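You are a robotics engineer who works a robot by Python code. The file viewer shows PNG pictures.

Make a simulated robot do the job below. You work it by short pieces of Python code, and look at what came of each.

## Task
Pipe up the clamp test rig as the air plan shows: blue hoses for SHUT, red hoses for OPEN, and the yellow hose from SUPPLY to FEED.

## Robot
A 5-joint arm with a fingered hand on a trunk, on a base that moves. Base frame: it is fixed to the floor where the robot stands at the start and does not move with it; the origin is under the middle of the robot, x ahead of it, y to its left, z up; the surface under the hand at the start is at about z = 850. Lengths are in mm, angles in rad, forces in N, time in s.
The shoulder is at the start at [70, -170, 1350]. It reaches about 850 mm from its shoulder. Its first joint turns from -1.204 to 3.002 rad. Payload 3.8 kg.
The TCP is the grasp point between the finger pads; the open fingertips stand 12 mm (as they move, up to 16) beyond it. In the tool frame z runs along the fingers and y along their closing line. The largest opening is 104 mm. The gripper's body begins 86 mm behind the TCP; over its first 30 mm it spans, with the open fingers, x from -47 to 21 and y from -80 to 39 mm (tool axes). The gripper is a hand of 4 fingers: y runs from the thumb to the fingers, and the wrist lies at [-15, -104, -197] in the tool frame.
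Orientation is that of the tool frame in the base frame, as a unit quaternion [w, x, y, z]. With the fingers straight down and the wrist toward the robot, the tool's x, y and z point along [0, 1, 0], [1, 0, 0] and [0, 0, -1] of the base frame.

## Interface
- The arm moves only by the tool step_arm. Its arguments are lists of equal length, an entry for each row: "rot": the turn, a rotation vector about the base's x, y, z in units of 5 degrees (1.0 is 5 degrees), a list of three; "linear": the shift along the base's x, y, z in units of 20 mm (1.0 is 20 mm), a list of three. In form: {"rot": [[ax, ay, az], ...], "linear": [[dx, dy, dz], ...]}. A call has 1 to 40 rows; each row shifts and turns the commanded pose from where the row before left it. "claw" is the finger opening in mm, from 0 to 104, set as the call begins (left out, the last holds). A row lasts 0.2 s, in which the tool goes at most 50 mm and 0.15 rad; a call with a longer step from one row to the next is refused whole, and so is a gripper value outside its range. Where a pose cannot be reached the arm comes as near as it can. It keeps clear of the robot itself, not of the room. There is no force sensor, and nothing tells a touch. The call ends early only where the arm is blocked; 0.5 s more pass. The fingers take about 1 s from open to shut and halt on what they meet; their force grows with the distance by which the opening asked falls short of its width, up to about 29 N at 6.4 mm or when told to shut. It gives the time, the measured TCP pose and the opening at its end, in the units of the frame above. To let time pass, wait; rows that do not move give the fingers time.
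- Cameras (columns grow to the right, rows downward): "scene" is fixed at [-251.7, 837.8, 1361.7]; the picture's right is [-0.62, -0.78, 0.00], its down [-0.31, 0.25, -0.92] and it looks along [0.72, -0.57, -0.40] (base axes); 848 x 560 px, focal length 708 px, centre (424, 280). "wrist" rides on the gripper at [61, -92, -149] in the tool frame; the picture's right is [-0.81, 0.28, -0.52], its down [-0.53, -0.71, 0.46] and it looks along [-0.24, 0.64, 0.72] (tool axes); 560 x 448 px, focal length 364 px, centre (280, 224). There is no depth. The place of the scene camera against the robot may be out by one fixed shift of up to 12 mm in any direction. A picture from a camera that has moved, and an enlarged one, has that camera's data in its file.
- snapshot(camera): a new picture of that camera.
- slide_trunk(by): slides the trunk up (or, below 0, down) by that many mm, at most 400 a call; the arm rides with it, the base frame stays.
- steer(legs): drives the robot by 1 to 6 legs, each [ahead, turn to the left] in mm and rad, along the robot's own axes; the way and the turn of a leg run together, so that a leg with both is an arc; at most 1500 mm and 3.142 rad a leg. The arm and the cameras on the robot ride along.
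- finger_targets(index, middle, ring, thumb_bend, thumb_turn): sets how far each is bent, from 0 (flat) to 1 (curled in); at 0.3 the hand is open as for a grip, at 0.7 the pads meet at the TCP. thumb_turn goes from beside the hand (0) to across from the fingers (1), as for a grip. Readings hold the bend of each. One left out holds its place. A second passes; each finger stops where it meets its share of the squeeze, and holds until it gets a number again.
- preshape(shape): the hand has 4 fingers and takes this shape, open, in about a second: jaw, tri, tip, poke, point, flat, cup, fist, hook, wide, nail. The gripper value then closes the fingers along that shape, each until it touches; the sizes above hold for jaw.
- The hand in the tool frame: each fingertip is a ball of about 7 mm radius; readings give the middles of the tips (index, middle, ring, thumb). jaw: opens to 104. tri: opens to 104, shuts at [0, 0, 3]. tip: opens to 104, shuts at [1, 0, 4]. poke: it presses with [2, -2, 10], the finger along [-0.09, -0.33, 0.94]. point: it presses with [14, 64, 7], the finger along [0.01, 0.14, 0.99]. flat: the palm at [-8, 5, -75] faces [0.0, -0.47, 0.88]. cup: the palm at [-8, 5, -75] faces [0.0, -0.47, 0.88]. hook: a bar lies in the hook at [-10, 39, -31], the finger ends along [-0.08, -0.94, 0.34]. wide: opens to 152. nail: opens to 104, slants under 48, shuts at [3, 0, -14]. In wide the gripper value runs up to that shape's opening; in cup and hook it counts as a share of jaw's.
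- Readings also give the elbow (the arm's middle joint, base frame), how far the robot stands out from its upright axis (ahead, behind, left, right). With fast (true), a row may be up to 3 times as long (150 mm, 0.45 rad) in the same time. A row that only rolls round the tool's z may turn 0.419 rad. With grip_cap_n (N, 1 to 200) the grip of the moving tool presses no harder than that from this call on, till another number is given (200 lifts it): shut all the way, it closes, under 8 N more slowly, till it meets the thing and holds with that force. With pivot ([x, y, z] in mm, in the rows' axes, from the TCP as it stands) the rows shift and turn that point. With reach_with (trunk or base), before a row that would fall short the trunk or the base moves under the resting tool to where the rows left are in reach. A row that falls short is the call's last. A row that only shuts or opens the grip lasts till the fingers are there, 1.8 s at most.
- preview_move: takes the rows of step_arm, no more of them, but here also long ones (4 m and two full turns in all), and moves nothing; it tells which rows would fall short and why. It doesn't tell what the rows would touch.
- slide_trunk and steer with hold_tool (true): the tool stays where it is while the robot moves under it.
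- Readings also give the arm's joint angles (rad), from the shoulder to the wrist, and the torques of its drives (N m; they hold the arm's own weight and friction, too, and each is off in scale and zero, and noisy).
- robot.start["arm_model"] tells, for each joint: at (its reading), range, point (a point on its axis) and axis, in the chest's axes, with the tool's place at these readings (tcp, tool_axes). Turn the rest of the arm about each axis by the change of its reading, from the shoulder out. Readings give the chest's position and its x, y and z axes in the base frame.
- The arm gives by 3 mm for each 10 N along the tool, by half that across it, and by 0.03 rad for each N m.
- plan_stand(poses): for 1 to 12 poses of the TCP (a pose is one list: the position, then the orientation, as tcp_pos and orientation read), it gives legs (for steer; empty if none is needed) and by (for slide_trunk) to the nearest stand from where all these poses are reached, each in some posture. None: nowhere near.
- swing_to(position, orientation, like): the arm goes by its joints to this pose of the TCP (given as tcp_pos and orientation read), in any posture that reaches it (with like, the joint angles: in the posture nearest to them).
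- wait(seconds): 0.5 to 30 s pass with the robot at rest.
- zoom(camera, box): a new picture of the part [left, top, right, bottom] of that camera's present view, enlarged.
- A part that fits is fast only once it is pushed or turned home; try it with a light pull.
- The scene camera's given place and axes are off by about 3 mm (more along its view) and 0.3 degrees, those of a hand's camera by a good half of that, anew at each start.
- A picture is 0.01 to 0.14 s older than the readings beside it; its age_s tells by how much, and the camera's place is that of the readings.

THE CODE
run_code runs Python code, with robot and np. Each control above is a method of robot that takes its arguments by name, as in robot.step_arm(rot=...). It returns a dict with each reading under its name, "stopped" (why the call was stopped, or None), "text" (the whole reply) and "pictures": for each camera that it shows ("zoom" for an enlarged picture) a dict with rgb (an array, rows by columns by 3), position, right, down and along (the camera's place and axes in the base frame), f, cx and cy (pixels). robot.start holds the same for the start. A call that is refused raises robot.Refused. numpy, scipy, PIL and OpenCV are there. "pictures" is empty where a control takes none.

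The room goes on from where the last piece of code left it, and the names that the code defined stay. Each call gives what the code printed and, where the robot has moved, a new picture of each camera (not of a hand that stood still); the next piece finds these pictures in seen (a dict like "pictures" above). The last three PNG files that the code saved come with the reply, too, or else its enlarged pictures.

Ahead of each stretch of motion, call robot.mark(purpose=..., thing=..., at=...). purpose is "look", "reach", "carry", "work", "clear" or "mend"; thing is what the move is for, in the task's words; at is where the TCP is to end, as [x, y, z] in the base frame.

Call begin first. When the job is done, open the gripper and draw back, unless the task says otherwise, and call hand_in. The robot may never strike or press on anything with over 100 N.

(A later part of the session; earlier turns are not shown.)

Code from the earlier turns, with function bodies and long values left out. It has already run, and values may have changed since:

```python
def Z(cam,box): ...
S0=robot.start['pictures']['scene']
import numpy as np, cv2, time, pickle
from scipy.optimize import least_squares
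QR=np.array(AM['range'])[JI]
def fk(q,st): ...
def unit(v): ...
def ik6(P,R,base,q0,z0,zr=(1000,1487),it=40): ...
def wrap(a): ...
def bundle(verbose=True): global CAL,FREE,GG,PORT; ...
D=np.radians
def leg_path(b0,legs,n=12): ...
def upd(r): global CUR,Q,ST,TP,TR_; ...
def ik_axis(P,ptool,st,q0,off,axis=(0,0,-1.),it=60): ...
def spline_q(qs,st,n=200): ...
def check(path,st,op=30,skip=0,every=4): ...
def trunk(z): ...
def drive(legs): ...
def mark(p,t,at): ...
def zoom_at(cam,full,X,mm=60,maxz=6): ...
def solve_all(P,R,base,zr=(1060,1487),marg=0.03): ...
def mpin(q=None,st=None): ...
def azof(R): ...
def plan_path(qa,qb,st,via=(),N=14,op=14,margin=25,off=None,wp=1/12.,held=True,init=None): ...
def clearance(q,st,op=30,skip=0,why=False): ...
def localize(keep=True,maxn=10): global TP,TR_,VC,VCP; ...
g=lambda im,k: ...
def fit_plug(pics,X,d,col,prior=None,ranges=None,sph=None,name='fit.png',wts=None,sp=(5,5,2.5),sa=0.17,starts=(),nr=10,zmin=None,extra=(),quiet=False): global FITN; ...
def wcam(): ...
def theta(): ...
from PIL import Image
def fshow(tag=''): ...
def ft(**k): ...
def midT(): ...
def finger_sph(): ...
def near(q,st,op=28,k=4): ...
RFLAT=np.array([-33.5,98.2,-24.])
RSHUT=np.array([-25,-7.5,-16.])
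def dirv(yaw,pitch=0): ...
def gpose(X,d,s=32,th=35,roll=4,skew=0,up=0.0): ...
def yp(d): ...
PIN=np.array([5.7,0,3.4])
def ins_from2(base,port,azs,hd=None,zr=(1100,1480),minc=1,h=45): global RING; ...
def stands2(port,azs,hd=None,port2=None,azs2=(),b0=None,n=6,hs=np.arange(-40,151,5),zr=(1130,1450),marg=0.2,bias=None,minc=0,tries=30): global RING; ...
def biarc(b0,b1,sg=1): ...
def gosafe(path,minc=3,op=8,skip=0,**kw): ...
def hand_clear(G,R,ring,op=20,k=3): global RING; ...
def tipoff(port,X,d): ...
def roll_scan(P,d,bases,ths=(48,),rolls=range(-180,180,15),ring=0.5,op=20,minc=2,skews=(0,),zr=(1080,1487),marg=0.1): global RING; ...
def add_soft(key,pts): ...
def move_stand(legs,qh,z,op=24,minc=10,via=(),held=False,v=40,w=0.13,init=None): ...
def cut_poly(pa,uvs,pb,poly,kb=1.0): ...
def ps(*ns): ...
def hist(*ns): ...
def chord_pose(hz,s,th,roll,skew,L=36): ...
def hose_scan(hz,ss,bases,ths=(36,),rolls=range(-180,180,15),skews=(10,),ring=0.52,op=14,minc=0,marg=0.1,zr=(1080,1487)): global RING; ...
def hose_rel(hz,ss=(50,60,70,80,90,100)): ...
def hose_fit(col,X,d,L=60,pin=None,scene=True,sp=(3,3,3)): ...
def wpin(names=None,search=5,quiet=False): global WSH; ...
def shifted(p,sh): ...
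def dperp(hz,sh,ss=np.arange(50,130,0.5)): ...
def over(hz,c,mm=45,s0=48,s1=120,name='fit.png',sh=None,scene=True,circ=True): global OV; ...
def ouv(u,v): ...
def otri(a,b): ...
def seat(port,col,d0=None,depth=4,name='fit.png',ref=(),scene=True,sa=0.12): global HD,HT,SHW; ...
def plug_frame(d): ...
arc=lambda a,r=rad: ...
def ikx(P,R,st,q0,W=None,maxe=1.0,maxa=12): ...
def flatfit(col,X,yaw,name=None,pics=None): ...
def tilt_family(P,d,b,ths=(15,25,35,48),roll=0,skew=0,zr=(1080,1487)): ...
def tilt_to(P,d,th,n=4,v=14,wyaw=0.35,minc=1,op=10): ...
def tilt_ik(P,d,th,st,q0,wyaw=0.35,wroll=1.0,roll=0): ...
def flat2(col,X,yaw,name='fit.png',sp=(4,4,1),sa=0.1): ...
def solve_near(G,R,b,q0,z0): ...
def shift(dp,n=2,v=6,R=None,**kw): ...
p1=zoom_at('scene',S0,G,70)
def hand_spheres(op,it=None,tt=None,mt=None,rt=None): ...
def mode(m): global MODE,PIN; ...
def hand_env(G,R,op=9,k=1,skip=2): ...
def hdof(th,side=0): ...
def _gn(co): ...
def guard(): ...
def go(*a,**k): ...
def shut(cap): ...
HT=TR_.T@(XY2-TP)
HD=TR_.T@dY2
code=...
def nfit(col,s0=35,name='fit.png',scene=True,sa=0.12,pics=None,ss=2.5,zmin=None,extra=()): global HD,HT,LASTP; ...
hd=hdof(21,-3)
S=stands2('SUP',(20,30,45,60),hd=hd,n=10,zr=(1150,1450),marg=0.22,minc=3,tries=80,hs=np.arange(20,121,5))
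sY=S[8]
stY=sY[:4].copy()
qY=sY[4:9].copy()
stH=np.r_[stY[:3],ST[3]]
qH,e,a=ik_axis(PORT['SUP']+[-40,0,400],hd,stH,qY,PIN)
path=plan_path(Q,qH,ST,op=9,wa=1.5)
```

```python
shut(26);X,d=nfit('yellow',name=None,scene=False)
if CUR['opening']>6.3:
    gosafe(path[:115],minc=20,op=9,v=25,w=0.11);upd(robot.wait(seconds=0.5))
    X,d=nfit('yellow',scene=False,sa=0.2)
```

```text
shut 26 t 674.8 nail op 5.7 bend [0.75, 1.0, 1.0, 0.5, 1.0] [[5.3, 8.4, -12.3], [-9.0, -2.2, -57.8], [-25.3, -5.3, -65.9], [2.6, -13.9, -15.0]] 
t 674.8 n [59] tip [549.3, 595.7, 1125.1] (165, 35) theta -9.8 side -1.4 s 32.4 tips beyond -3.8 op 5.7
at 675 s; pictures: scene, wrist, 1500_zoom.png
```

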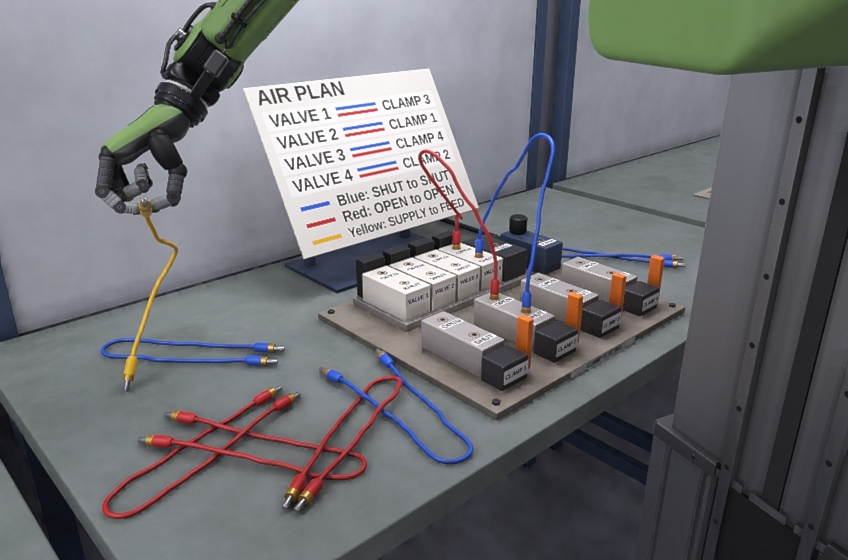

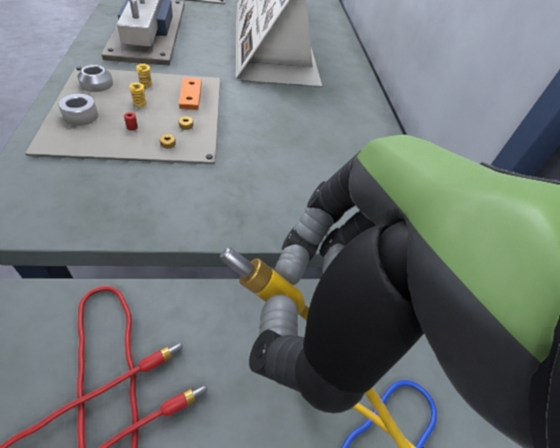

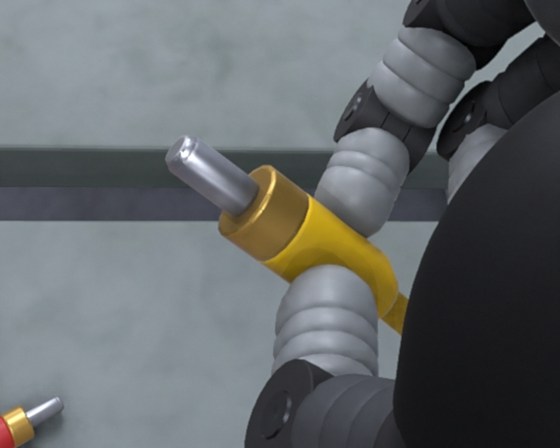

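```python
upd(robot.step_arm(rot=[[0,0,0]],linear=[[0,0,0]],claw=0,grip_cap_n=7));fshow()
for yaw in (95,110,125):
    for th in (-10,5,15):
        G,R=gpose(np.array([537,362,870.]),dirv(yaw,0),0,th,0,0)
        print(yaw,th,[(q.round(2).tolist(),round(z),clearance(q,np.r_[ST[:3],z],10,2,True)[:3]) for q,z in solve_all(G-R@PIN,R,ST,(1060,1487),0.1)])
mode('f')
o=roll_scan((545,340,878),dirv(108,-24),[ST],ths=(35,),rolls=range(-40,41,10),skews=(10,),minc=0);mode('nail')
```

```text
t 675.4 nail op 6.1 bend [0.74, 1.0, 1.0, 0.5, 1.0] [[3.3, 9.2, -13.5], [-9.0, -2.2, -57.8], [-25.3, -5.3, -65.9], [2.6, -13.9, -15.0]] 
95 -10 [([-0.8, 0.87, 1.42, -0.78, 1.82], 1457, (21.4, 'tip_', 'table'))]
95 5 []
95 15 []
110 -10 []
110 5 []
110 15 []
125 -10 []
125 5 []
125 15 []
[-60.6, 374.9, 1.37] []
at 675 s; pictures: scene, wrist
```

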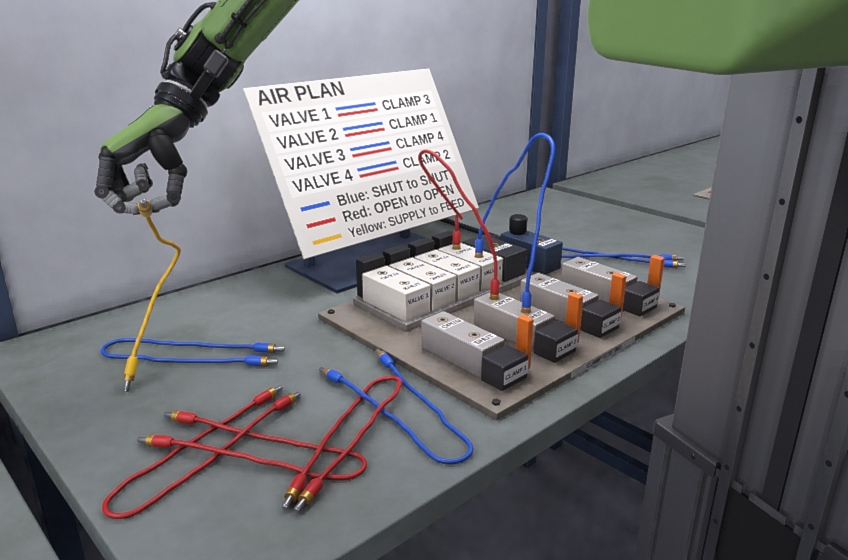

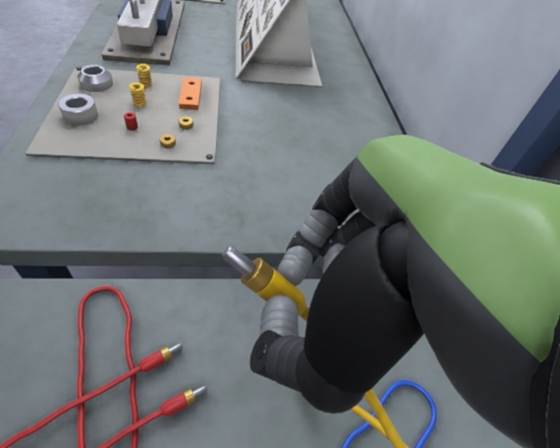

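```python
code='''
def solve_any(G,R,b,zr=(1060,1487),marg=0.1):
    """solve_all, with a small tilt added where the tool stands exactly upright"""
    o=solve_all(G-R@PIN,R,b,zr,marg)
    for q0,z0 in ([-0.85,1.5,1.3,0.3,1.4],1300),([-0.8,1.0,1.4,-0.6,1.6],1400),([-0.6,1.8,1.3,0.8,1.2],1250):
        q,z,er=ik6(G-R@PIN,R,np.array(b[:3],float),np.array(q0),z0,it=40)
        if er<1e-3 and zr[0]<z<zr[1] and np.minimum(q-QR[:,0],QR[:,1]-q).min()>marg and all(np.abs(q-a).max()>0.05 for a,_ in o): o.append((q,z))
    return o
'''
exec(code);open('lib68.py','a').write(code)
for h in (0.5,0.65,0.8,0.95,1.1):
    b=np.r_[ST[:2],h];print('heading',h)
    for yaw in (100,120):
        mode('nail');G,R=gpose(np.array([537,362,865.]),dirv(yaw,0),0,3,0,0);a=[(q.round(2).tolist(),round(z)) for q,z in solve_any(G,R,b)]
        mode('f');G,R=gpose(np.array([545,340,878.]),dirv(yaw,-24),0,35,0,10);c=[(q.round(2).tolist(),round(z)) for q,z in solve_any(G,R,b)];print('  ',yaw,a,c)
mode('nail')
```

```text
heading 0.5
   100 [] []
   120 [([-0.86, 2.46, 1.98, -0.32, 2.48], 1145)] [([-0.78, 2.24, 2.0, -0.35, 2.46], 1165)]
heading 0.65
   100 [] [([-1.05, 2.14, 2.03, -0.77, 2.76], 1255)]
   120 [([-0.95, 2.15, 1.96, -0.43, 2.28], 1210)] [([-0.84, 1.88, 1.95, -0.42, 2.21], 1237)]
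heading 0.8
   100 [] [([-0.97, 1.72, 1.99, -0.78, 2.45], 1289)]
   120 [([-0.96, 1.82, 1.9, -0.46, 2.07], 1261)] [([-0.83, 1.5, 1.83, -0.4, 1.95], 1306)]
heading 0.95
   100 [] []
   120 [([-0.93, 1.47, 1.78, -0.43, 1.84], 1316)] [([-0.75, 1.12, 1.59, -0.28, 1.67], 1392)]
heading 1.1
   100 [([-0.95, 1.26, 1.75, -0.68, 2.05], 1357)] []
   120 [([-0.84, 1.12, 1.55, -0.31, 1.6], 1388)] []
at 675 s; pictures: none, as the robot has not moved
```

```python
legs=[[0,0.95-ST[2]]];b=leg_path(ST,legs,10)[-1][:3]
G,R=gpose(np.array([528,352,866.]),dirv(118,0),0,3,0,0);qL,zL=solve_any(G,R,b)[0];stH=np.r_[b,ST[3]];print(qL.round(2),zL)
qH=ikx([528,362,1150],gpose(G,dirv(125,0),0,10,0,0)[1],stH,qL,maxa=25);print(qH.round(2),[yp(fk(qH,stH)[1][:,i]) for i in range(3)])
mark('carry','yellow hose, laid as a ramp onto valve 1 for a better grip',G)
move_stand(legs,qH,ST[3],op=8,held=False,v=25,w=0.09)
upd(robot.wait(seconds=1.0));fshow()
```

```text
[-0.92  1.4   1.79 -0.46  1.8 ] 1327.111549813252
Traceback (most recent call last):
  File "code406", line 3, in <module>
    qH=ikx([528,362,1150],gpose(G,dirv(125,0),0,10,0,0)[1],stH,qL,maxa=25);print(qH.round(2),[yp(fk(qH,stH)[1][:,i]) for i in range(3)])
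RuntimeError: ikx [ 528  362 1150] e 0.0 turn [21.8 30.3 23.6]: not moved
at 675 s; pictures: none, as the robot has not moved
```

```python
def level_ik(P,st,q0,yaw=None,th=None,wy=0.15,wt=0.1):
    """pinch at P with the closing axis level; yaw and tilt near the wishes"""
    def inf(R):
        d=np.cross(R[:,1],[0,0,-1.]);d=unit(d);dT=R.T@d;return np.arctan2(d[1],d[0]),np.arctan2(dT[2],dT[0]),np.arcsin(R[2,1])
    def res(q):
        t,R,_,_=fk(q,st);y,t_,r=inf(R);return np.r_[(t+R@PIN-P)/3,r,wy*wrap(y-D(yaw)),wt*(t_-D(th)),(q-q0)*0.01]
    q=least_squares(res,np.clip(q0,QR[:,0]+.11,QR[:,1]-.11),bounds=(QR[:,0]+.1,QR[:,1]-.1)).x;t,R,_,_=fk(q,st)
    return q,np.linalg.norm(t+R@PIN-P),np.degrees(inf(R)).round()
q=qL
for z in (1023,1050,1080,1110,1140):
    q,e,i_=level_ik(np.array([528,356,z]),stH,q,118,3);print(z,q.round(2),round(e,1),i_)
print(Q.round(2))
```

```text
1023 [-0.91  1.4   1.78 -0.42  1.81] 0.0 [118.   5.   0.]
1050 [-1.05  1.66  1.96 -0.81  1.91] 0.0 [119. -12.   1.]
1080 [-1.03  1.69  2.08 -1.07  1.64] 0.0 [129. -28.   1.]
1110 [-0.42  1.02  2.13 -1.59  0.79] 0.0 [115. -39.   0.]
1140 [-0.36  1.03  2.18 -1.73  0.73] 0.0 [113. -42.   0.]
[-0.86  1.53  1.08  0.79  1.87]
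at 675 s; pictures: none, as the robot has not moved
```

```python
q,e,i_=level_ik(mpin()+[-25,12,28],ST,Q,160,15);print(q.round(2),e,i_,mpin(q,stH).round())
mark('carry','yellow hose, laid as a ramp onto valve 1 for a better grip',G)
gosafe(spline_q([Q,q],ST),minc=10,op=8,v=15,w=0.07)
drive(legs);upd(robot.wait(seconds=1.5));fshow()
```

```text
[-0.84  1.55  1.07  0.95  1.95] 0.00020161127318191625 [167.  34.  -0.] [ 592.  331. 1139.]
path: min clear (229.3, 'wrist', 'sign') at 0.0 self 258 z 1097.0 1125.0 len 41.0
t 676.8 stopped None tcp [548.0, 602.5, 1123.1] op 6.2 st [-61.2, 375.6, 1.369, 1482.3] q [-0.84, 1.55, 1.07, 0.96, 1.95] model-meas [-0.3, -0.1, 0.7] 0.12
   joints allow a turn about the tool's z of : [0.0, 0.0]
   rows 4 end err [-0.1, -0.5, -1.0] [-0.04, 0.02, 0.21]
t 678.9 stopped None tcp [587.3, 335.9, 1126.2] op 6.2 st [-61.0, 375.7, 0.949, 1482.4] q [-0.84, 1.55, 1.07, 0.96, 1.95] model-meas [0.4, -0.8, -1.7] 0.15
 t 680.7 nail op 6.2 bend [0.74, 0.98, 0.99, 0.5, 1.0] [[4.0, 8.5, -13.3], [-8.9, -3.1, -54.0], [-24.8, -4.8, -61.8], [3.1, -14.0, -13.8]]
at 681 s; pictures: scene, wrist
```

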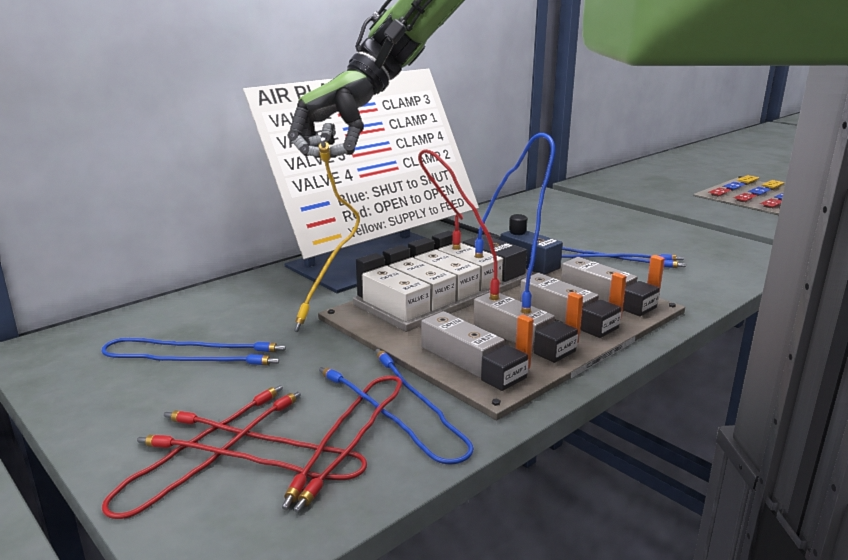

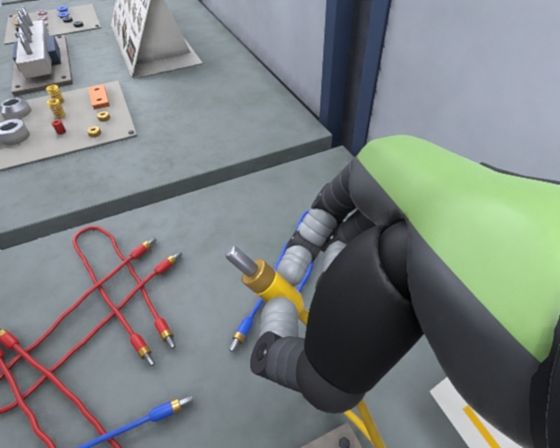

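```python
qs=[Q]
for P,yaw,th in (((560,338,1128),135,28),((535,345,1105),125,20),((522,350,1070),118,14),((522,352,1030),117,6)):
    q,e,i_=level_ik(np.array(P,float),ST,qs[-1],yaw,th,0.3,0.1);qs.append(q);print(q.round(2),round(e,1),i_)
assert np.abs(np.diff(qs,axis=0)).max()<1.0
gosafe(spline_q(qs,ST),minc=10,op=8,v=16,w=0.08);fshow()
```

```text
[-0.78  1.42  1.11  0.99  2.06] 0.0 [137.  46.  -0.]
[-0.73  1.28  1.15  0.96  2.11] 0.0 [131.  55.  -0.]
[-0.73  1.2   1.22  0.8   2.07] 0.0 [125.  53.  -0.]
[-0.8   1.23  1.39  0.42  1.93] 0.0 [122.  37.  -0.]
path: min clear (-8.0, 'wr1', 'arch') at 0.58 self 239 z 1016.0 1123.0 len 153.0
Traceback (most recent call last):
  File "code409", line 5, in <module>
    gosafe(spline_q(qs,ST),minc=10,op=8,v=16,w=0.08);fshow()
    ~~~~~~^^^^^^^^^^^^^^^^^^^^^^^^^^^^^^^^^^^^^^^^^^
RuntimeError: too close: not moved
at 681 s; pictures: none, as the robot has not moved
```

```python
qs=[Q]
for P,yaw,th in (((555,340,1130),140,25),((520,346,1110),133,18),((502,348,1075),128,12),((500,348,1035),126,6)):
    q,e,i_=level_ik(np.array(P,float),ST,qs[-1],yaw,th,0.25,0.25);qs.append(q);print(q.round(2),round(e,1),i_,near(q,ST,8,1))
assert np.abs(np.diff(qs,axis=0)).max()<1.0
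gosafe(spline_q(qs,ST),minc=3,op=8,v=16,w=0.08);fshow()
```

```text
[-0.87  1.55  1.14  0.99  1.89] 0.0 [149.  37.  -0.] [('flange', 'arch', 88.6)]
[-0.89  1.5   1.23  0.95  1.86] 0.0 [150.  40.  -0.] [('wr1', 'arch', 64.7)]
[-0.92  1.45  1.34  0.76  1.8 ] 0.0 [147.  36.  -0.] [('wr1', 'arch', 40.3)]
[-0.93  1.4   1.47  0.43  1.7 ] 0.0 [142.  25.  -1.] [('wrist', 'arch', 38.1)]
path: min clear (35.2, 'wrist', 'arch') at 0.86 self 254 z 1020.0 1123.0 len 162.0
t 683.5 stopped None tcp [497.6, 351.2, 1022.3] op 5.9 st [-61.2, 374.5, 0.949, 1481.7] q [-0.93, 1.4, 1.47, 0.43, 1.7] model-meas [-0.3, 0.0, -1.3] 0.21
   joints allow a turn about the tool's z of : [0.0, 0.0]
   rows 12 end err [-0.4, -1.1, -1.0] [0.18, 0.2, 0.13]
 t 683.5 nail op 5.9 bend [0.74, 0.98, 0.99, 0.5, 1.0] [[4.4, 10.1, -12.8], [-8.9, -3.1, -54.0], [-24.8, -4.8, -61.8], [3.1, -14.0, -13.8]]
at 684 s; pictures: scene, wrist
```

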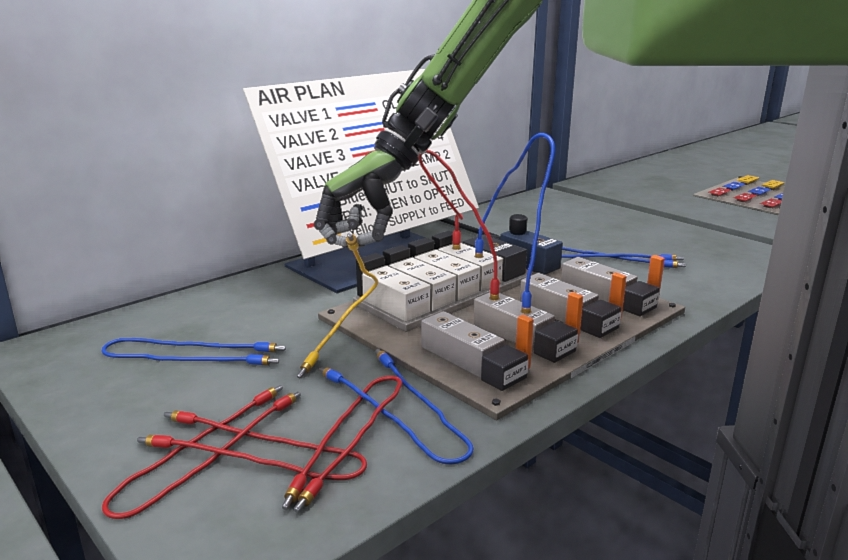

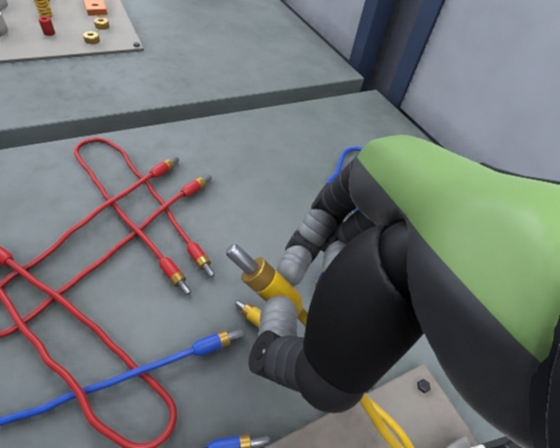

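```python
q,e,i_=level_ik(np.array([510,308,1028.]),ST,Q,130,10,0.25,0.25);print(q.round(2),e,i_,near(q,ST,8,2),near(q,np.r_[ST[:3],ST[3]-70],8,2),near(q,np.r_[ST[:3],ST[3]-150],8,3))
gosafe(spline_q([Q,q],ST),minc=3,op=8,v=14,w=0.08)
assert clearance(Q,np.r_[ST[:3],ST[3]-70],8)[0]>-15
trunk(ST[3]-70)
Image.fromarray(g(Z('scene',[280,220,490,400])['rgb'],0.85)).save('a.png')
```

```text
[-0.94  1.36  1.34  0.55  1.65] 0.0012256573379449919 [142.  25.  -0.] [('wr1', 'arch', 5.7), ('flange', 'arch', 12.6)] [('wrist', 'arch', -41.7), ('wr1', 'arch', -8.7)] [('fa', 'arch', -33.5), ('wrist', 'arch', 2.4), ('palm1', 'V1', 2.7)]
path: min clear (5.7, 'wr1', 'arch') at 1.0 self 252 z 1013.0 1021.0 len 43.0
t 685.4 stopped None tcp [509.9, 311.5, 1013.1] op 5.9 st [-60.9, 374.5, 0.949, 1481.8] q [-0.94, 1.36, 1.34, 0.55, 1.66] model-meas [-0.8, -1.3, -0.2] 0.2
   joints allow a turn about the tool's z of : [0.0, 0.0]
   rows 4 end err [1.3, 1.0, -1.5] [0.02, -0.1, -0.06]
Traceback (most recent call last):
  File "code411", line 3, in <module>
    assert clearance(Q,np.r_[ST[:3],ST[3]-70],8)[0]>-15
           ^^^^^^^^^^^^^^^^^^^^^^^^^^^^^^^^^^^^^^^^^^^^
AssertionError
at 685 s; pictures: scene, wrist
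```

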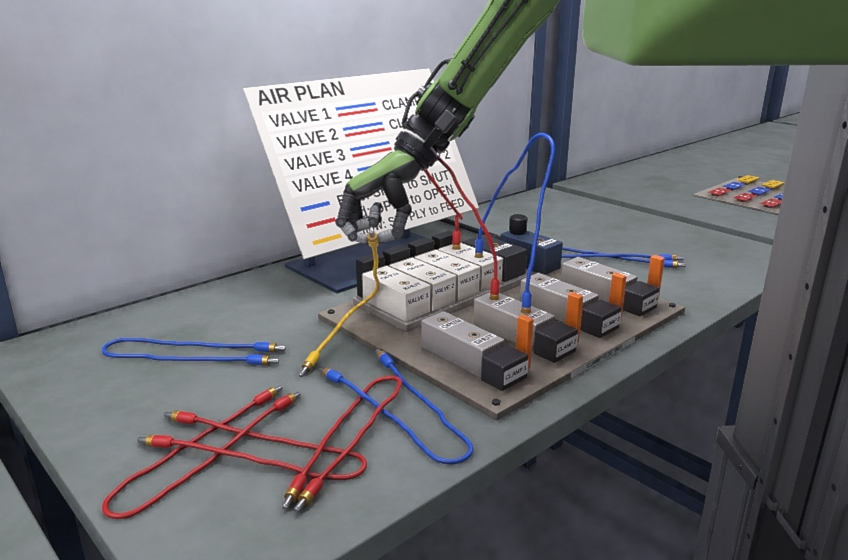

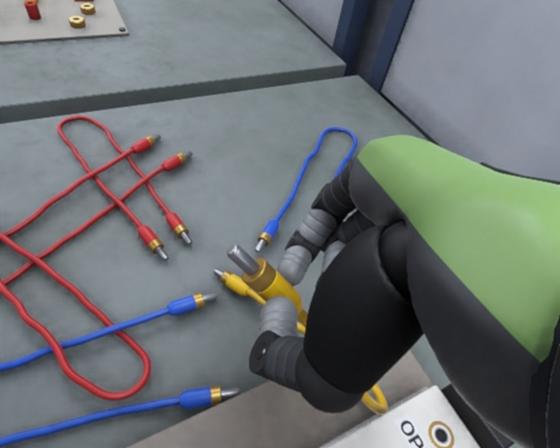

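```python
qs=[Q]
for P,yaw,th in (((515,305,1070),145,30),((520,300,1112),148,38)):
    q,e,i_=level_ik(np.array(P,float),ST,qs[-1],yaw,th,0.25,0.25);qs.append(q);print(q.round(2),round(e,1),i_,near(q,ST,8,1))
up=qs;qs=[q]
for P,yaw,th in (((515,312,1075),145,30),((510,330,1040),140,20),((510,348,1015),128,5)):
    q,e,i_=level_ik(np.array(P,float),ST,qs[-1],yaw,th,0.25,0.25);qs.append(q);print(q.round(2),round(e,1),i_,near(q,ST,8,1))
dn=qs
for dz in (0,-40,-80,-120,-150): print(dz,near(q,np.r_[ST[:3],ST[3]+dz],8,2))
```

```text
[-0.94  1.42  1.21  0.86  1.73] 0.0 [148.  34.  -0.] [('flange', 'arch', 15.4)]
[-0.92  1.46  1.1   1.12  1.83] 0.0 [151.  42.   0.] [('flange', 'arch', 38.5)]
[-0.93  1.44  1.22  0.87  1.75] 0.0 [148.  34.  -0.] [('flange', 'arch', 23.1)]
[-0.94  1.41  1.38  0.55  1.68] 0.0 [144.  26.  -0.] [('wr1', 'arch', 24.6)]
[-0.93  1.38  1.59  0.09  1.64] 0.0 [137.  14.  -1.] [('wrist', 'arch', 59.3)]
0 [('wrist', 'arch', 59.3), ('wr1', 'arch', 60.6)]
-40 [('wrist', 'arch', 37.5), ('wr1', 'arch', 49.8)]
-80 [('wrist', 'arch', 25.9), ('fa', 'arch', 45.1)]
-120 [('fa', 'arch', 21.4), ('wrist', 'arch', 27.1)]
-150 [('idip', 'table', 4.2), ('itip', 'table', 5.7)]
at 685 s; pictures: none, as the robot has not moved
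```

```python
gosafe(spline_q(up,ST),minc=3,op=8,v=16,w=0.08)
Image.fromarray(g(Z('scene',[280,150,490,400])['rgb'],0.85)).save('b.png')
gosafe(spline_q([Q]+dn[1:3],ST),minc=3,op=8,v=16,w=0.08)
Image.fromarray(g(Z('scene',[280,220,490,400])['rgb'],0.85)).save('a.png')
```

```text
path: min clear (5.3, 'wr1', 'arch') at 0.04 self 252 z 1013.0 1099.0 len 86.0
t 687.3 stopped None tcp [514.8, 305.4, 1098.7] op 6.0 st [-60.7, 374.8, 0.949, 1482.1] q [-0.92, 1.46, 1.1, 1.11, 1.83] model-meas [-0.1, -0.1, 0.4] 0.1
   joints allow a turn about the tool's z of : [0.0, 0.0]
   rows 7 end err [-0.3, -0.2, -0.3] [-0.1, 0.2, -0.14]
path: min clear (21.1, 'wr1', 'arch') at 0.76 self 254 z 1026.0 1099.0 len 79.0
t 689.1 stopped None tcp [507.1, 332.5, 1026.3] op 6.8 st [-61.8, 376.2, 0.949, 1482.9] q [-0.94, 1.4, 1.38, 0.55, 1.68] model-meas [-0.3, 1.1, -0.2] 0.18
   joints allow a turn about the tool's z of : [0.0, 0.0]
   rows 6 end err [-1.2, -0.5, 1.0] [-0.17, 0.19, 0.0]
at 689 s; pictures: scene, wrist, b.png, a.png
```

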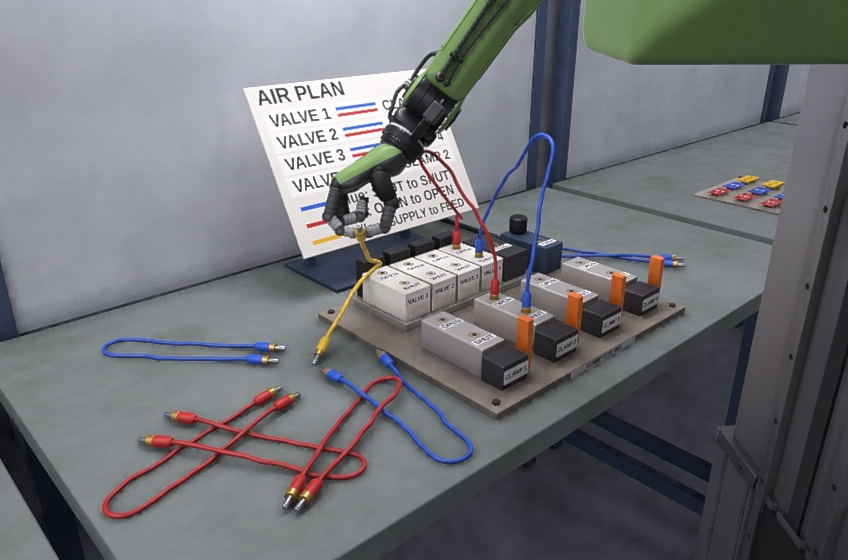

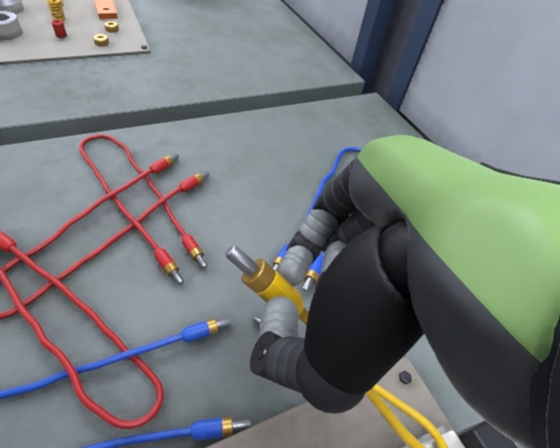

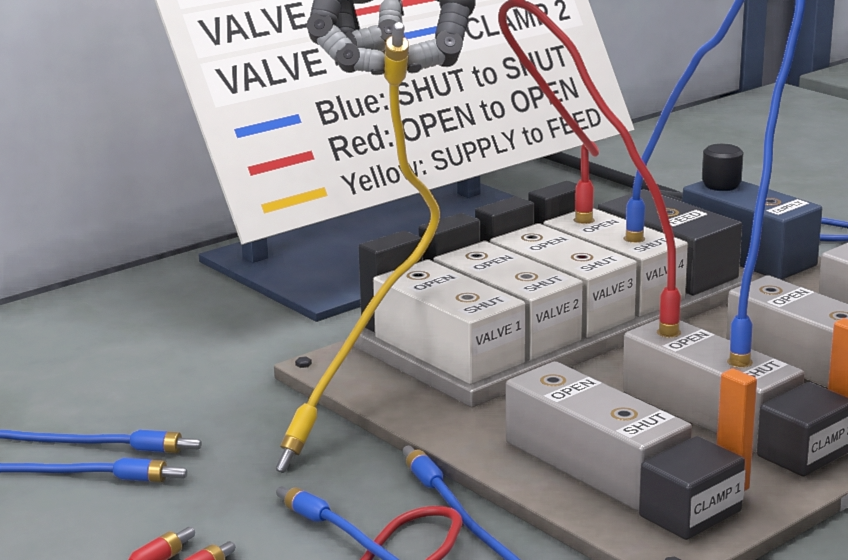

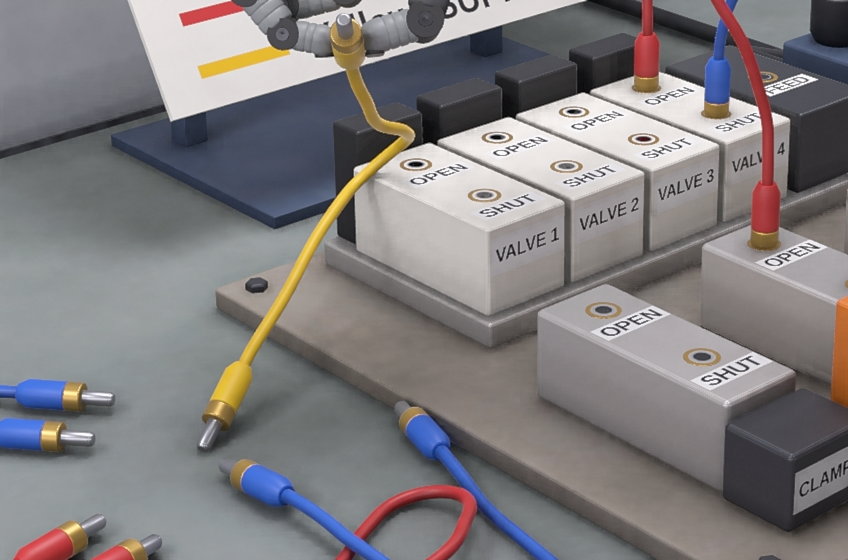

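```python
q,e,i_=level_ik(np.array([514,332,1010.]),ST,dn[3],128,2,0.25,0.25);print(q.round(2),i_)
cs=[clearance(q,np.r_[ST[:3],ST[3]+dz],8,0,True)[:3] for dz in (0,-30,-60,-90,-120)];print(cs);assert min(c[0] for c in cs)>-8
gosafe(spline_q([Q,q],ST),minc=3,op=8,v=14,w=0.08);trunk(ST[3]-50)
Image.fromarray(g(Z('scene',[280,220,490,400])['rgb'],0.85)).save('a.png')
```

```text
[-0.94  1.37  1.54  0.14  1.59] [138.  13.  -1.]
[(45.7, 'wr1', 'arch'), (28.2, 'wrist', 'arch'), (15.5, 'wrist', 'arch'), (10.3, 'wrist', 'arch'), (12.6, 'fa', 'arch')]
path: min clear (26.2, 'wr1', 'arch') at 0.0 self 252 z 995.0 1026.0 len 32.0
t 690.3 stopped None tcp [515.8, 330.8, 994.4] op 6.8 st [-61.9, 376.3, 0.949, 1482.8] q [-0.94, 1.36, 1.54, 0.13, 1.59] model-meas [-0.8, 1.3, -0.1] 0.17
   joints allow a turn about the tool's z of : [0.0, 0.0]
   rows 4 end err [0.8, -0.5, -0.9] [0.0, -0.26, 0.11]
t 691.6 stopped None tcp [515.0, 332.1, 944.5] op 6.8 st [-61.3, 374.7, 0.949, 1432.3] q [-0.94, 1.37, 1.54, 0.14, 1.59] model-meas [0.7, -0.9, 0.4] 0.14
at 693 s; pictures: scene, wrist, a.png
```

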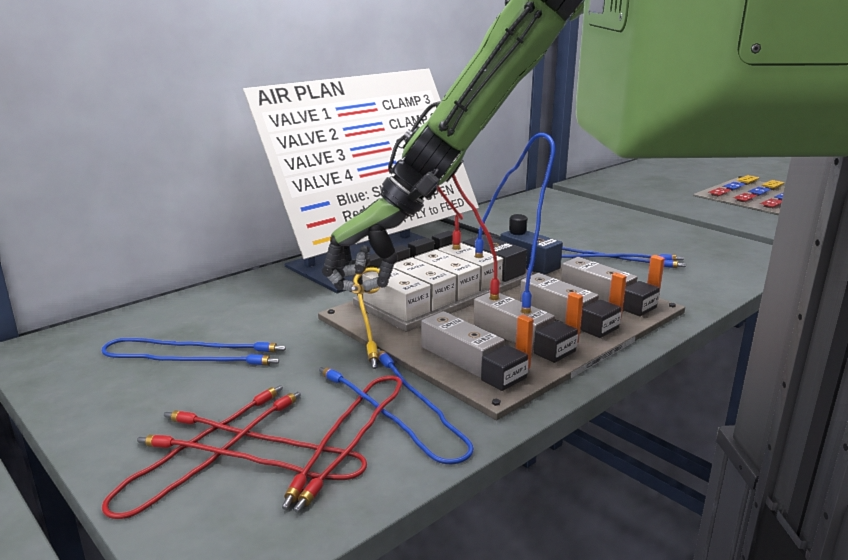

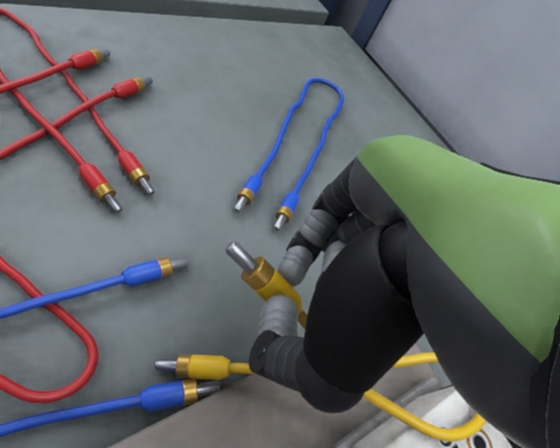

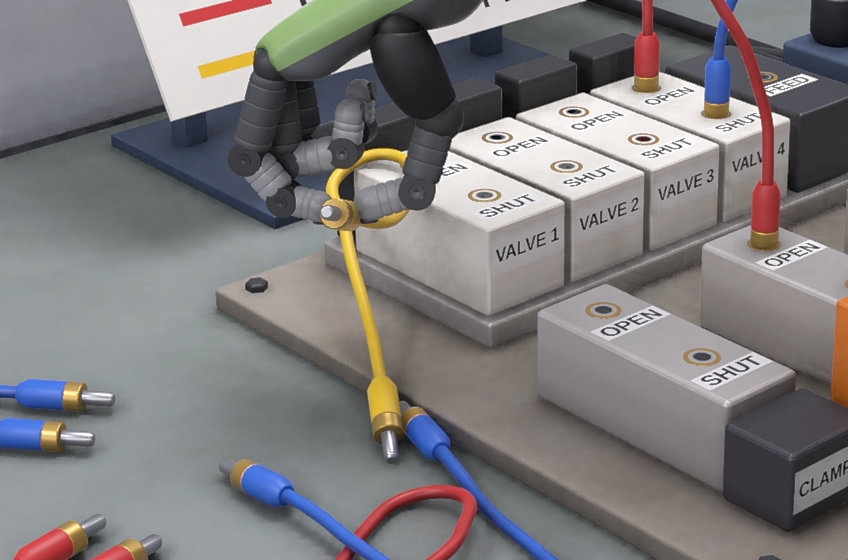

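```python
best=[]
for P in ((492,296,955),(488,300,955),(485,305,955)):
    q,e,i_=level_ik(np.array(P,float),ST,Q,148,0,0.25,0.25);print(P,q.round(2),i_,[clearance(q,np.r_[ST[:3],ST[3]+dz],24,0,True)[:3] for dz in (0,-40,-70,-78)])
```

```text
(492, 296, 955) [-1.01  1.38  1.44  0.41  1.33] [155.  11.  -0.] [(-13.7, 'wrist', 'arch'), (-29.1, 'wrist', 'arch'), (-19.5, 'wrist', 'arch'), (-15.5, 'wrist', 'arch')]
(488, 300, 955) [-1.01  1.38  1.46  0.39  1.33] [155.  12.  -0.] [(-10.5, 'wrist', 'arch'), (-24.8, 'wrist', 'arch'), (-16.9, 'wrist', 'arch'), (-13.5, 'wrist', 'arch')]
(485, 305, 955) [-1.01  1.38  1.48  0.37  1.33] [155.  11.  -0.] [(-6.0, 'wrist', 'arch'), (-19.1, 'wrist', 'arch'), (-12.9, 'wrist', 'arch'), (-9.9, 'wrist', 'arch')]
at 693 s; pictures: none, as the robot has not moved
```

```python
q,e,i_=level_ik(np.array([490,303,955.]),ST,Q,132,0,0.3,0.2);cs=[clearance(q,np.r_[ST[:3],ST[3]+dz],24,0,True)[:3] for dz in (0,-40,-60,-74)];print(q.round(2),i_,cs)
assert min(c[0] for c in cs)>-6
gosafe(spline_q([Q,q],ST),minc=-5,op=8,v=14,w=0.08);trunk(ST[3]-74)
mark('clear','yellow hose',TP+[0,0,70])
upd(robot.step_arm(rot=[[0,0,0]],linear=[[0,0,0]],claw=30,grip_cap_n=5));upd(robot.wait(seconds=0.5))
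p1=Z('scene',[280,220,490,400]);Image.fromarray(g(p1['rgb'],0.85)).save('b.png')
trunk(ST[3]+80)
Image.fromarray(g(Z('scene',[280,220,490,400])['rgb'],0.85)).save('a.png')
```

```text
[-0.96  1.3   1.41  0.42  1.58] [140.  22.  -1.] [(-21.3, 'wrist', 'arch'), (-35.5, 'wrist', 'arch'), (-28.8, 'wrist', 'arch'), (-21.0, 'wrist', 'arch')]
Traceback (most recent call last):
  File "code416", line 2, in <module>
    assert min(c[0] for c in cs)>-6
           ^^^^^^^^^^^^^^^^^^^^^^^^
AssertionError
at 693 s; pictures: none, as the robot has not moved
```

```python
qs=[Q]
for P in ((502,318,925),(492,303,900),(490,300,884)):
    q,e,i_=level_ik(np.array(P,float),ST,qs[-1],145,0,0.3,0.1);qs.append(q);print(q.round(2),i_,near(q,ST,24,2))
print([clearance(q,np.r_[ST[:3],ST[3]+dz],30,0,True)[:3] for dz in (0,25,50)])
gosafe(spline_q(qs,ST),minc=0,op=8,v=14,w=0.08)
mark('clear','yellow hose',TP+[0,0,50])
upd(robot.step_arm(rot=[[0,0,0]],linear=[[0,0,0]],claw=28,grip_cap_n=5));upd(robot.wait(seconds=0.5))
p1=Z('scene',[280,220,490,400]);Image.fromarray(g(p1['rgb'],0.85)).save('b.png')
trunk(1484)
Image.fromarray(g(Z('scene',[280,220,490,400])['rgb'],0.85)).save('a.png')
```

```text
[-0.85  1.16  1.69 -0.27  1.04] [145. -10.   0.] [('tip_', 'C1', 32.0), ('ttip', 'C1', 47.5)]
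[-0.8   1.03  1.64 -0.27  0.89] [145. -13.   0.] [('tip_', 'C1', 3.8), ('tmcp', 'C1', 21.4)]
[-0.75  0.95  1.6  -0.29  0.77] [144. -15.   0.] [('tip_', 'C1', -0.1), ('tmcp', 'C1', 5.6)]
[(-2.7, 'tip_', 'C1'), (4.5, 'tip_', 'C1'), (28.2, 'tip_', 'C1')]
path: min clear (7.4, 'tip_', 'C1') at 1.0 self 207 z 871.0 945.0 len 89.0
t 695.4 stopped None tcp [496.1, 296.8, 870.3] op 0.0 st [-60.9, 374.6, 0.949, 1432.3] q [-0.75, 0.95, 1.6, -0.28, 0.77] model-meas [1.6, -0.6, 0.6] 0.21
   joints allow a turn about the tool's z of : [0.0, 0.0]
   rows 10 end err [0.4, -0.8, -0.2] [0.21, 0.08, 0.32]
t 698.4 stopped None tcp [496.3, 296.5, 922.4] op 28.7 st [-60.7, 375.6, 0.949, 1482.8] q [-0.76, 0.96, 1.61, -0.28, 0.78] model-meas [0.2, 1.1, 0.5] 0.14
at 698 s; pictures: scene, wrist, b.png, a.png
```

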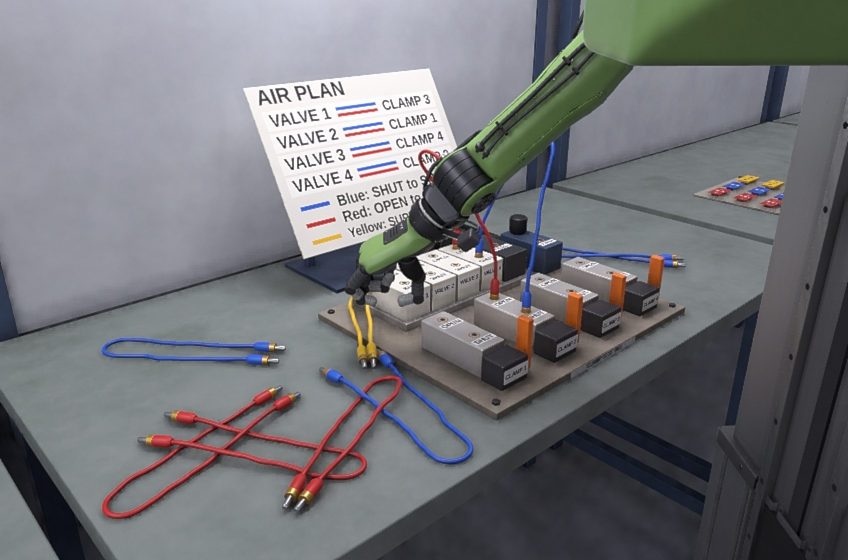

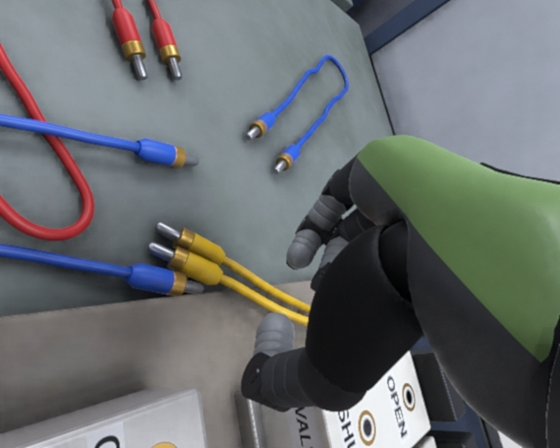

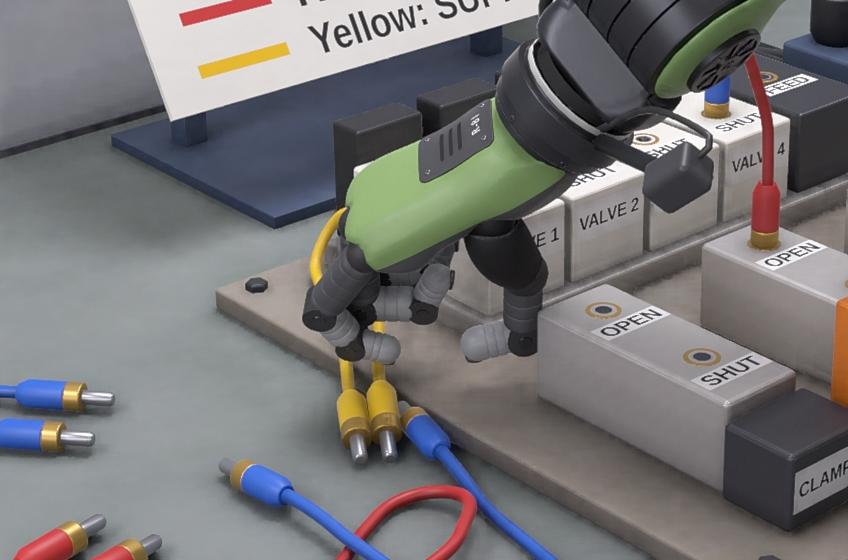

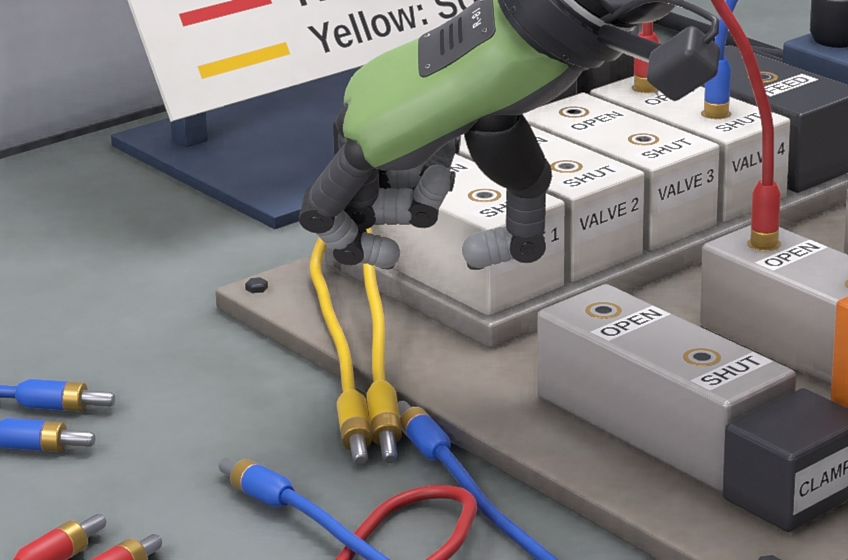

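```python
sh=wpin(['V1O','V1S']);c=np.array([520,325,875.]);PP=over(None,c,mm=75,sh=sh,circ=False)
```

```text
wpin ['V1S'] [-0.6 -2.6 -0.1] res 0.02
at 698 s; pictures: fit.png
```

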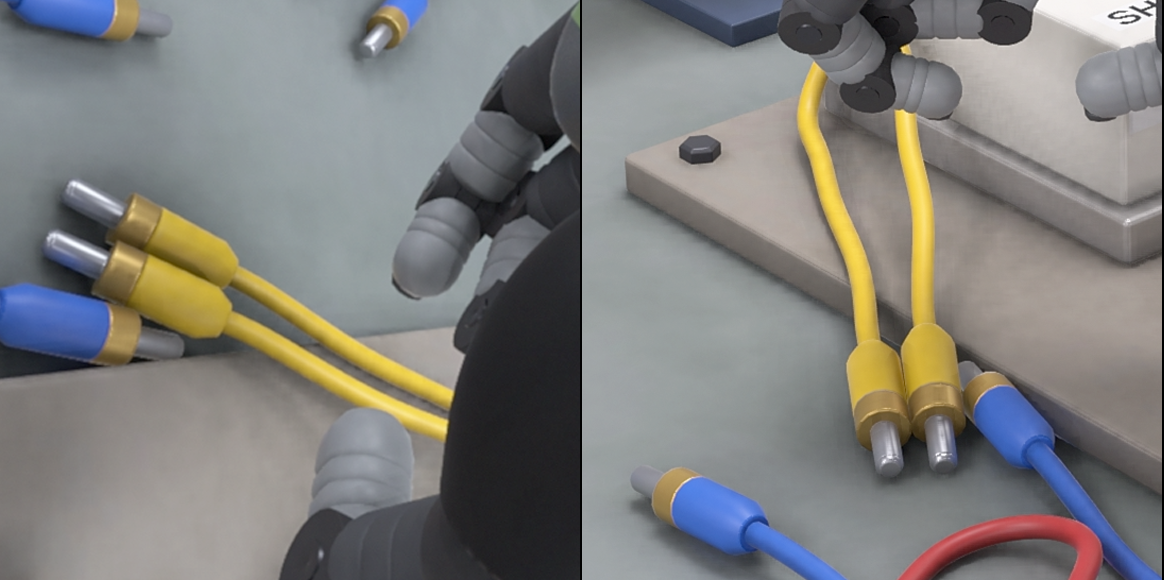

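```python
ta=otri((68,192),(890,468));ra=otri((234,270),(868,348));tb=otri((48,243),(943,463));rb=otri((229,321),(924,330))
Xa,da=fit_plug(PP,ta,unit(ta-ra),'yellow',None,None,None,None,sp=(1,1,1),sa=0.04);Xb,db=fit_plug(PP,tb,unit(tb-rb),'yellow',None,None,None,None,sp=(1,1,1),sa=0.04)
A_=cut_poly(ouv(0,0)[0],[ouv(*a)[1] for a in ((260,285),(300,315),(350,350),(400,378),(445,397))],ouv(900,0)[0],[ouv(*a)[1] for a in ((868,348),(864,300),(855,255),(838,215),(820,165),(808,120),(812,85))])
B_=cut_poly(ouv(0,0)[0],[ouv(*a)[1] for a in ((260,340),(300,364),(350,391),(400,415),(440,429))],ouv(900,0)[0],[ouv(*a)[1] for a in ((924,330),(924,280),(924,230),(918,180),(908,130),(904,100))])
```

```text
tri [471.  353.2 854.6] gap 0.3
   tri [511.  332.7 864.4] gap 0.0
   tri [466.  340.5 853.6] gap 0.9
   tri [505.7 318.7 867.1] gap 0.3
fit n [40, 48] err 0.12 tip [470.1, 353.7, 854.9] yaw 152.0 pitch -9.6
fit n [34, 47] err 0.1 tip [465.2, 341.1, 852.8] yaw 149.9 pitch -17.5
(np.float64(257.3637943978325), np.float64(218.88066795879635)) [517.9 328.5 865.9]
(np.float64(287.3398470092817), np.float64(241.3627074173832)) [530.8 320.6 865.7]
(np.float64(324.8099127735931), np.float64(267.59175345240124)) [548.6 310.8 865. ]
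(np.float64(362.2799785379045), np.float64(288.5749902804156)) [567.5 302.  865.1]
(np.float64(396.00303772578485), np.float64(302.813615270854)) [584.4 295.2 866.9]
(np.float64(257.3637943978325), np.float64(260.09774029953894)) [513.5 313.4 868.5]
(np.float64(287.3398470092817), np.float64(278.0833718664084)) [523.5 306.5 871.3]
(np.float64(324.8099127735931), np.float64(298.31720737913656)) [535.3 298.1 876. ]
(np.float64(362.2799785379045), np.float64(316.3028389460061)) [548.3 290.4 880.4]
(np.float64(392.2560311493537), np.float64(326.79445736001327)) [558.  285.3 885. ]
at 698 s; pictures: none, as the robot has not moved
```

```python
mode('f');RING=RFLAT
mark('reach','yellow hose, outer leg',[526,343,864])
ft(index=0.635,middle=0.86,ring=0.0,thumb_bend=0.65,thumb_turn=0.965);upd(robot.wait(seconds=0.5));fshow()
def thumb_pose(T,yaw,th,op=16):
    G,R=gpose(np.array(T,float),dirv(yaw,0),0,th,0,0);return G+R[:,1]*(op/2+7),R
for yaw,th in ((138,8),(130,8),(145,5),(138,15)):
    for T in ((542,304,872),(522,331,864)):
        G,R=thumb_pose(T,yaw,th);print(yaw,th,G.round(),[(q.round(2).tolist(),round(z),near(q,np.r_[ST[:3],z],16,3)) for q,z in solve_any(G,R,ST)])
```

```text
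{'index': 0.635, 'middle': 0.86, 'ring': 0.0, 'thumb_bend': 0.65, 'thumb_turn': 0.965} t 699.7 fingers op 15.9 bend [0.72, 0.93, 0.92, 0.56, 1.0] [[5.8, 16.2, -10.7], [-9.1, -8.2, -45.9], [-26.4, -7.7, -48.8], [8.4, -14.5, -9.2]] 
 t 700.2 fingers op 11.2 bend [0.72, 0.92, 0.9, 0.59, 1.0] [[6.9, 14.4, -9.3], [-8.6, -8.5, -45.4], [-27.7, -6.0, -46.0], [10.4, -12.1, -6.0]] 
138 8 [552. 315. 872.] [([-0.92, 1.39, 1.44, 0.18, 1.57], 1355, [('fa', 'arch', -7.0), ('ttip', 'plate', 1.5), ('wrist', 'arch', 3.7)])]
138 8 [532. 342. 864.] [([-0.92, 1.4, 1.55, 0.06, 1.57], 1347, [('ttip', 'table', 5.5), ('itip', 'table', 5.6), ('fa', 'arch', 10.8)])]
130 8 [553. 314. 872.] [([-0.9, 1.35, 1.47, 0.05, 1.64], 1363, [('ttip', 'plate', 1.5), ('fa', 'arch', 1.6), ('itip', 'plate', 3.0)])]
130 8 [533. 341. 864.] [([-0.9, 1.36, 1.59, -0.06, 1.64], 1353, [('ttip', 'table', 5.5), ('itip', 'table', 5.6), ('tip_', 'plate', 12.7)])]
145 5 [551. 316. 872.] [([-0.94, 1.42, 1.44, 0.21, 1.47], 1353, [('fa', 'arch', -5.7), ('ttip', 'plate', 1.5), ('wrist', 'arch', 6.7)])]
145 5 [531. 343. 864.] [([-0.93, 1.43, 1.56, 0.09, 1.47], 1344, [('ttip', 'table', 5.5), ('itip', 'table', 5.6), ('tip_', 'plate', 12.5)])]
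138 15 [552. 315. 872.] [([-0.92, 1.4, 1.35, 0.36, 1.65], 1342, [('fa', 'arch', -25.9), ('ttip', 'plate', 1.6), ('wrist', 'arch', 3.8)])]
138 15 [532. 342. 864.] [([-0.92, 1.41, 1.47, 0.24, 1.65], 1337, [('fa', 'arch', -8.1), ('ttip', 'table', 5.6), ('itip', 'table', 5.7)])]
at 700 s; pictures: scene, wrist
```

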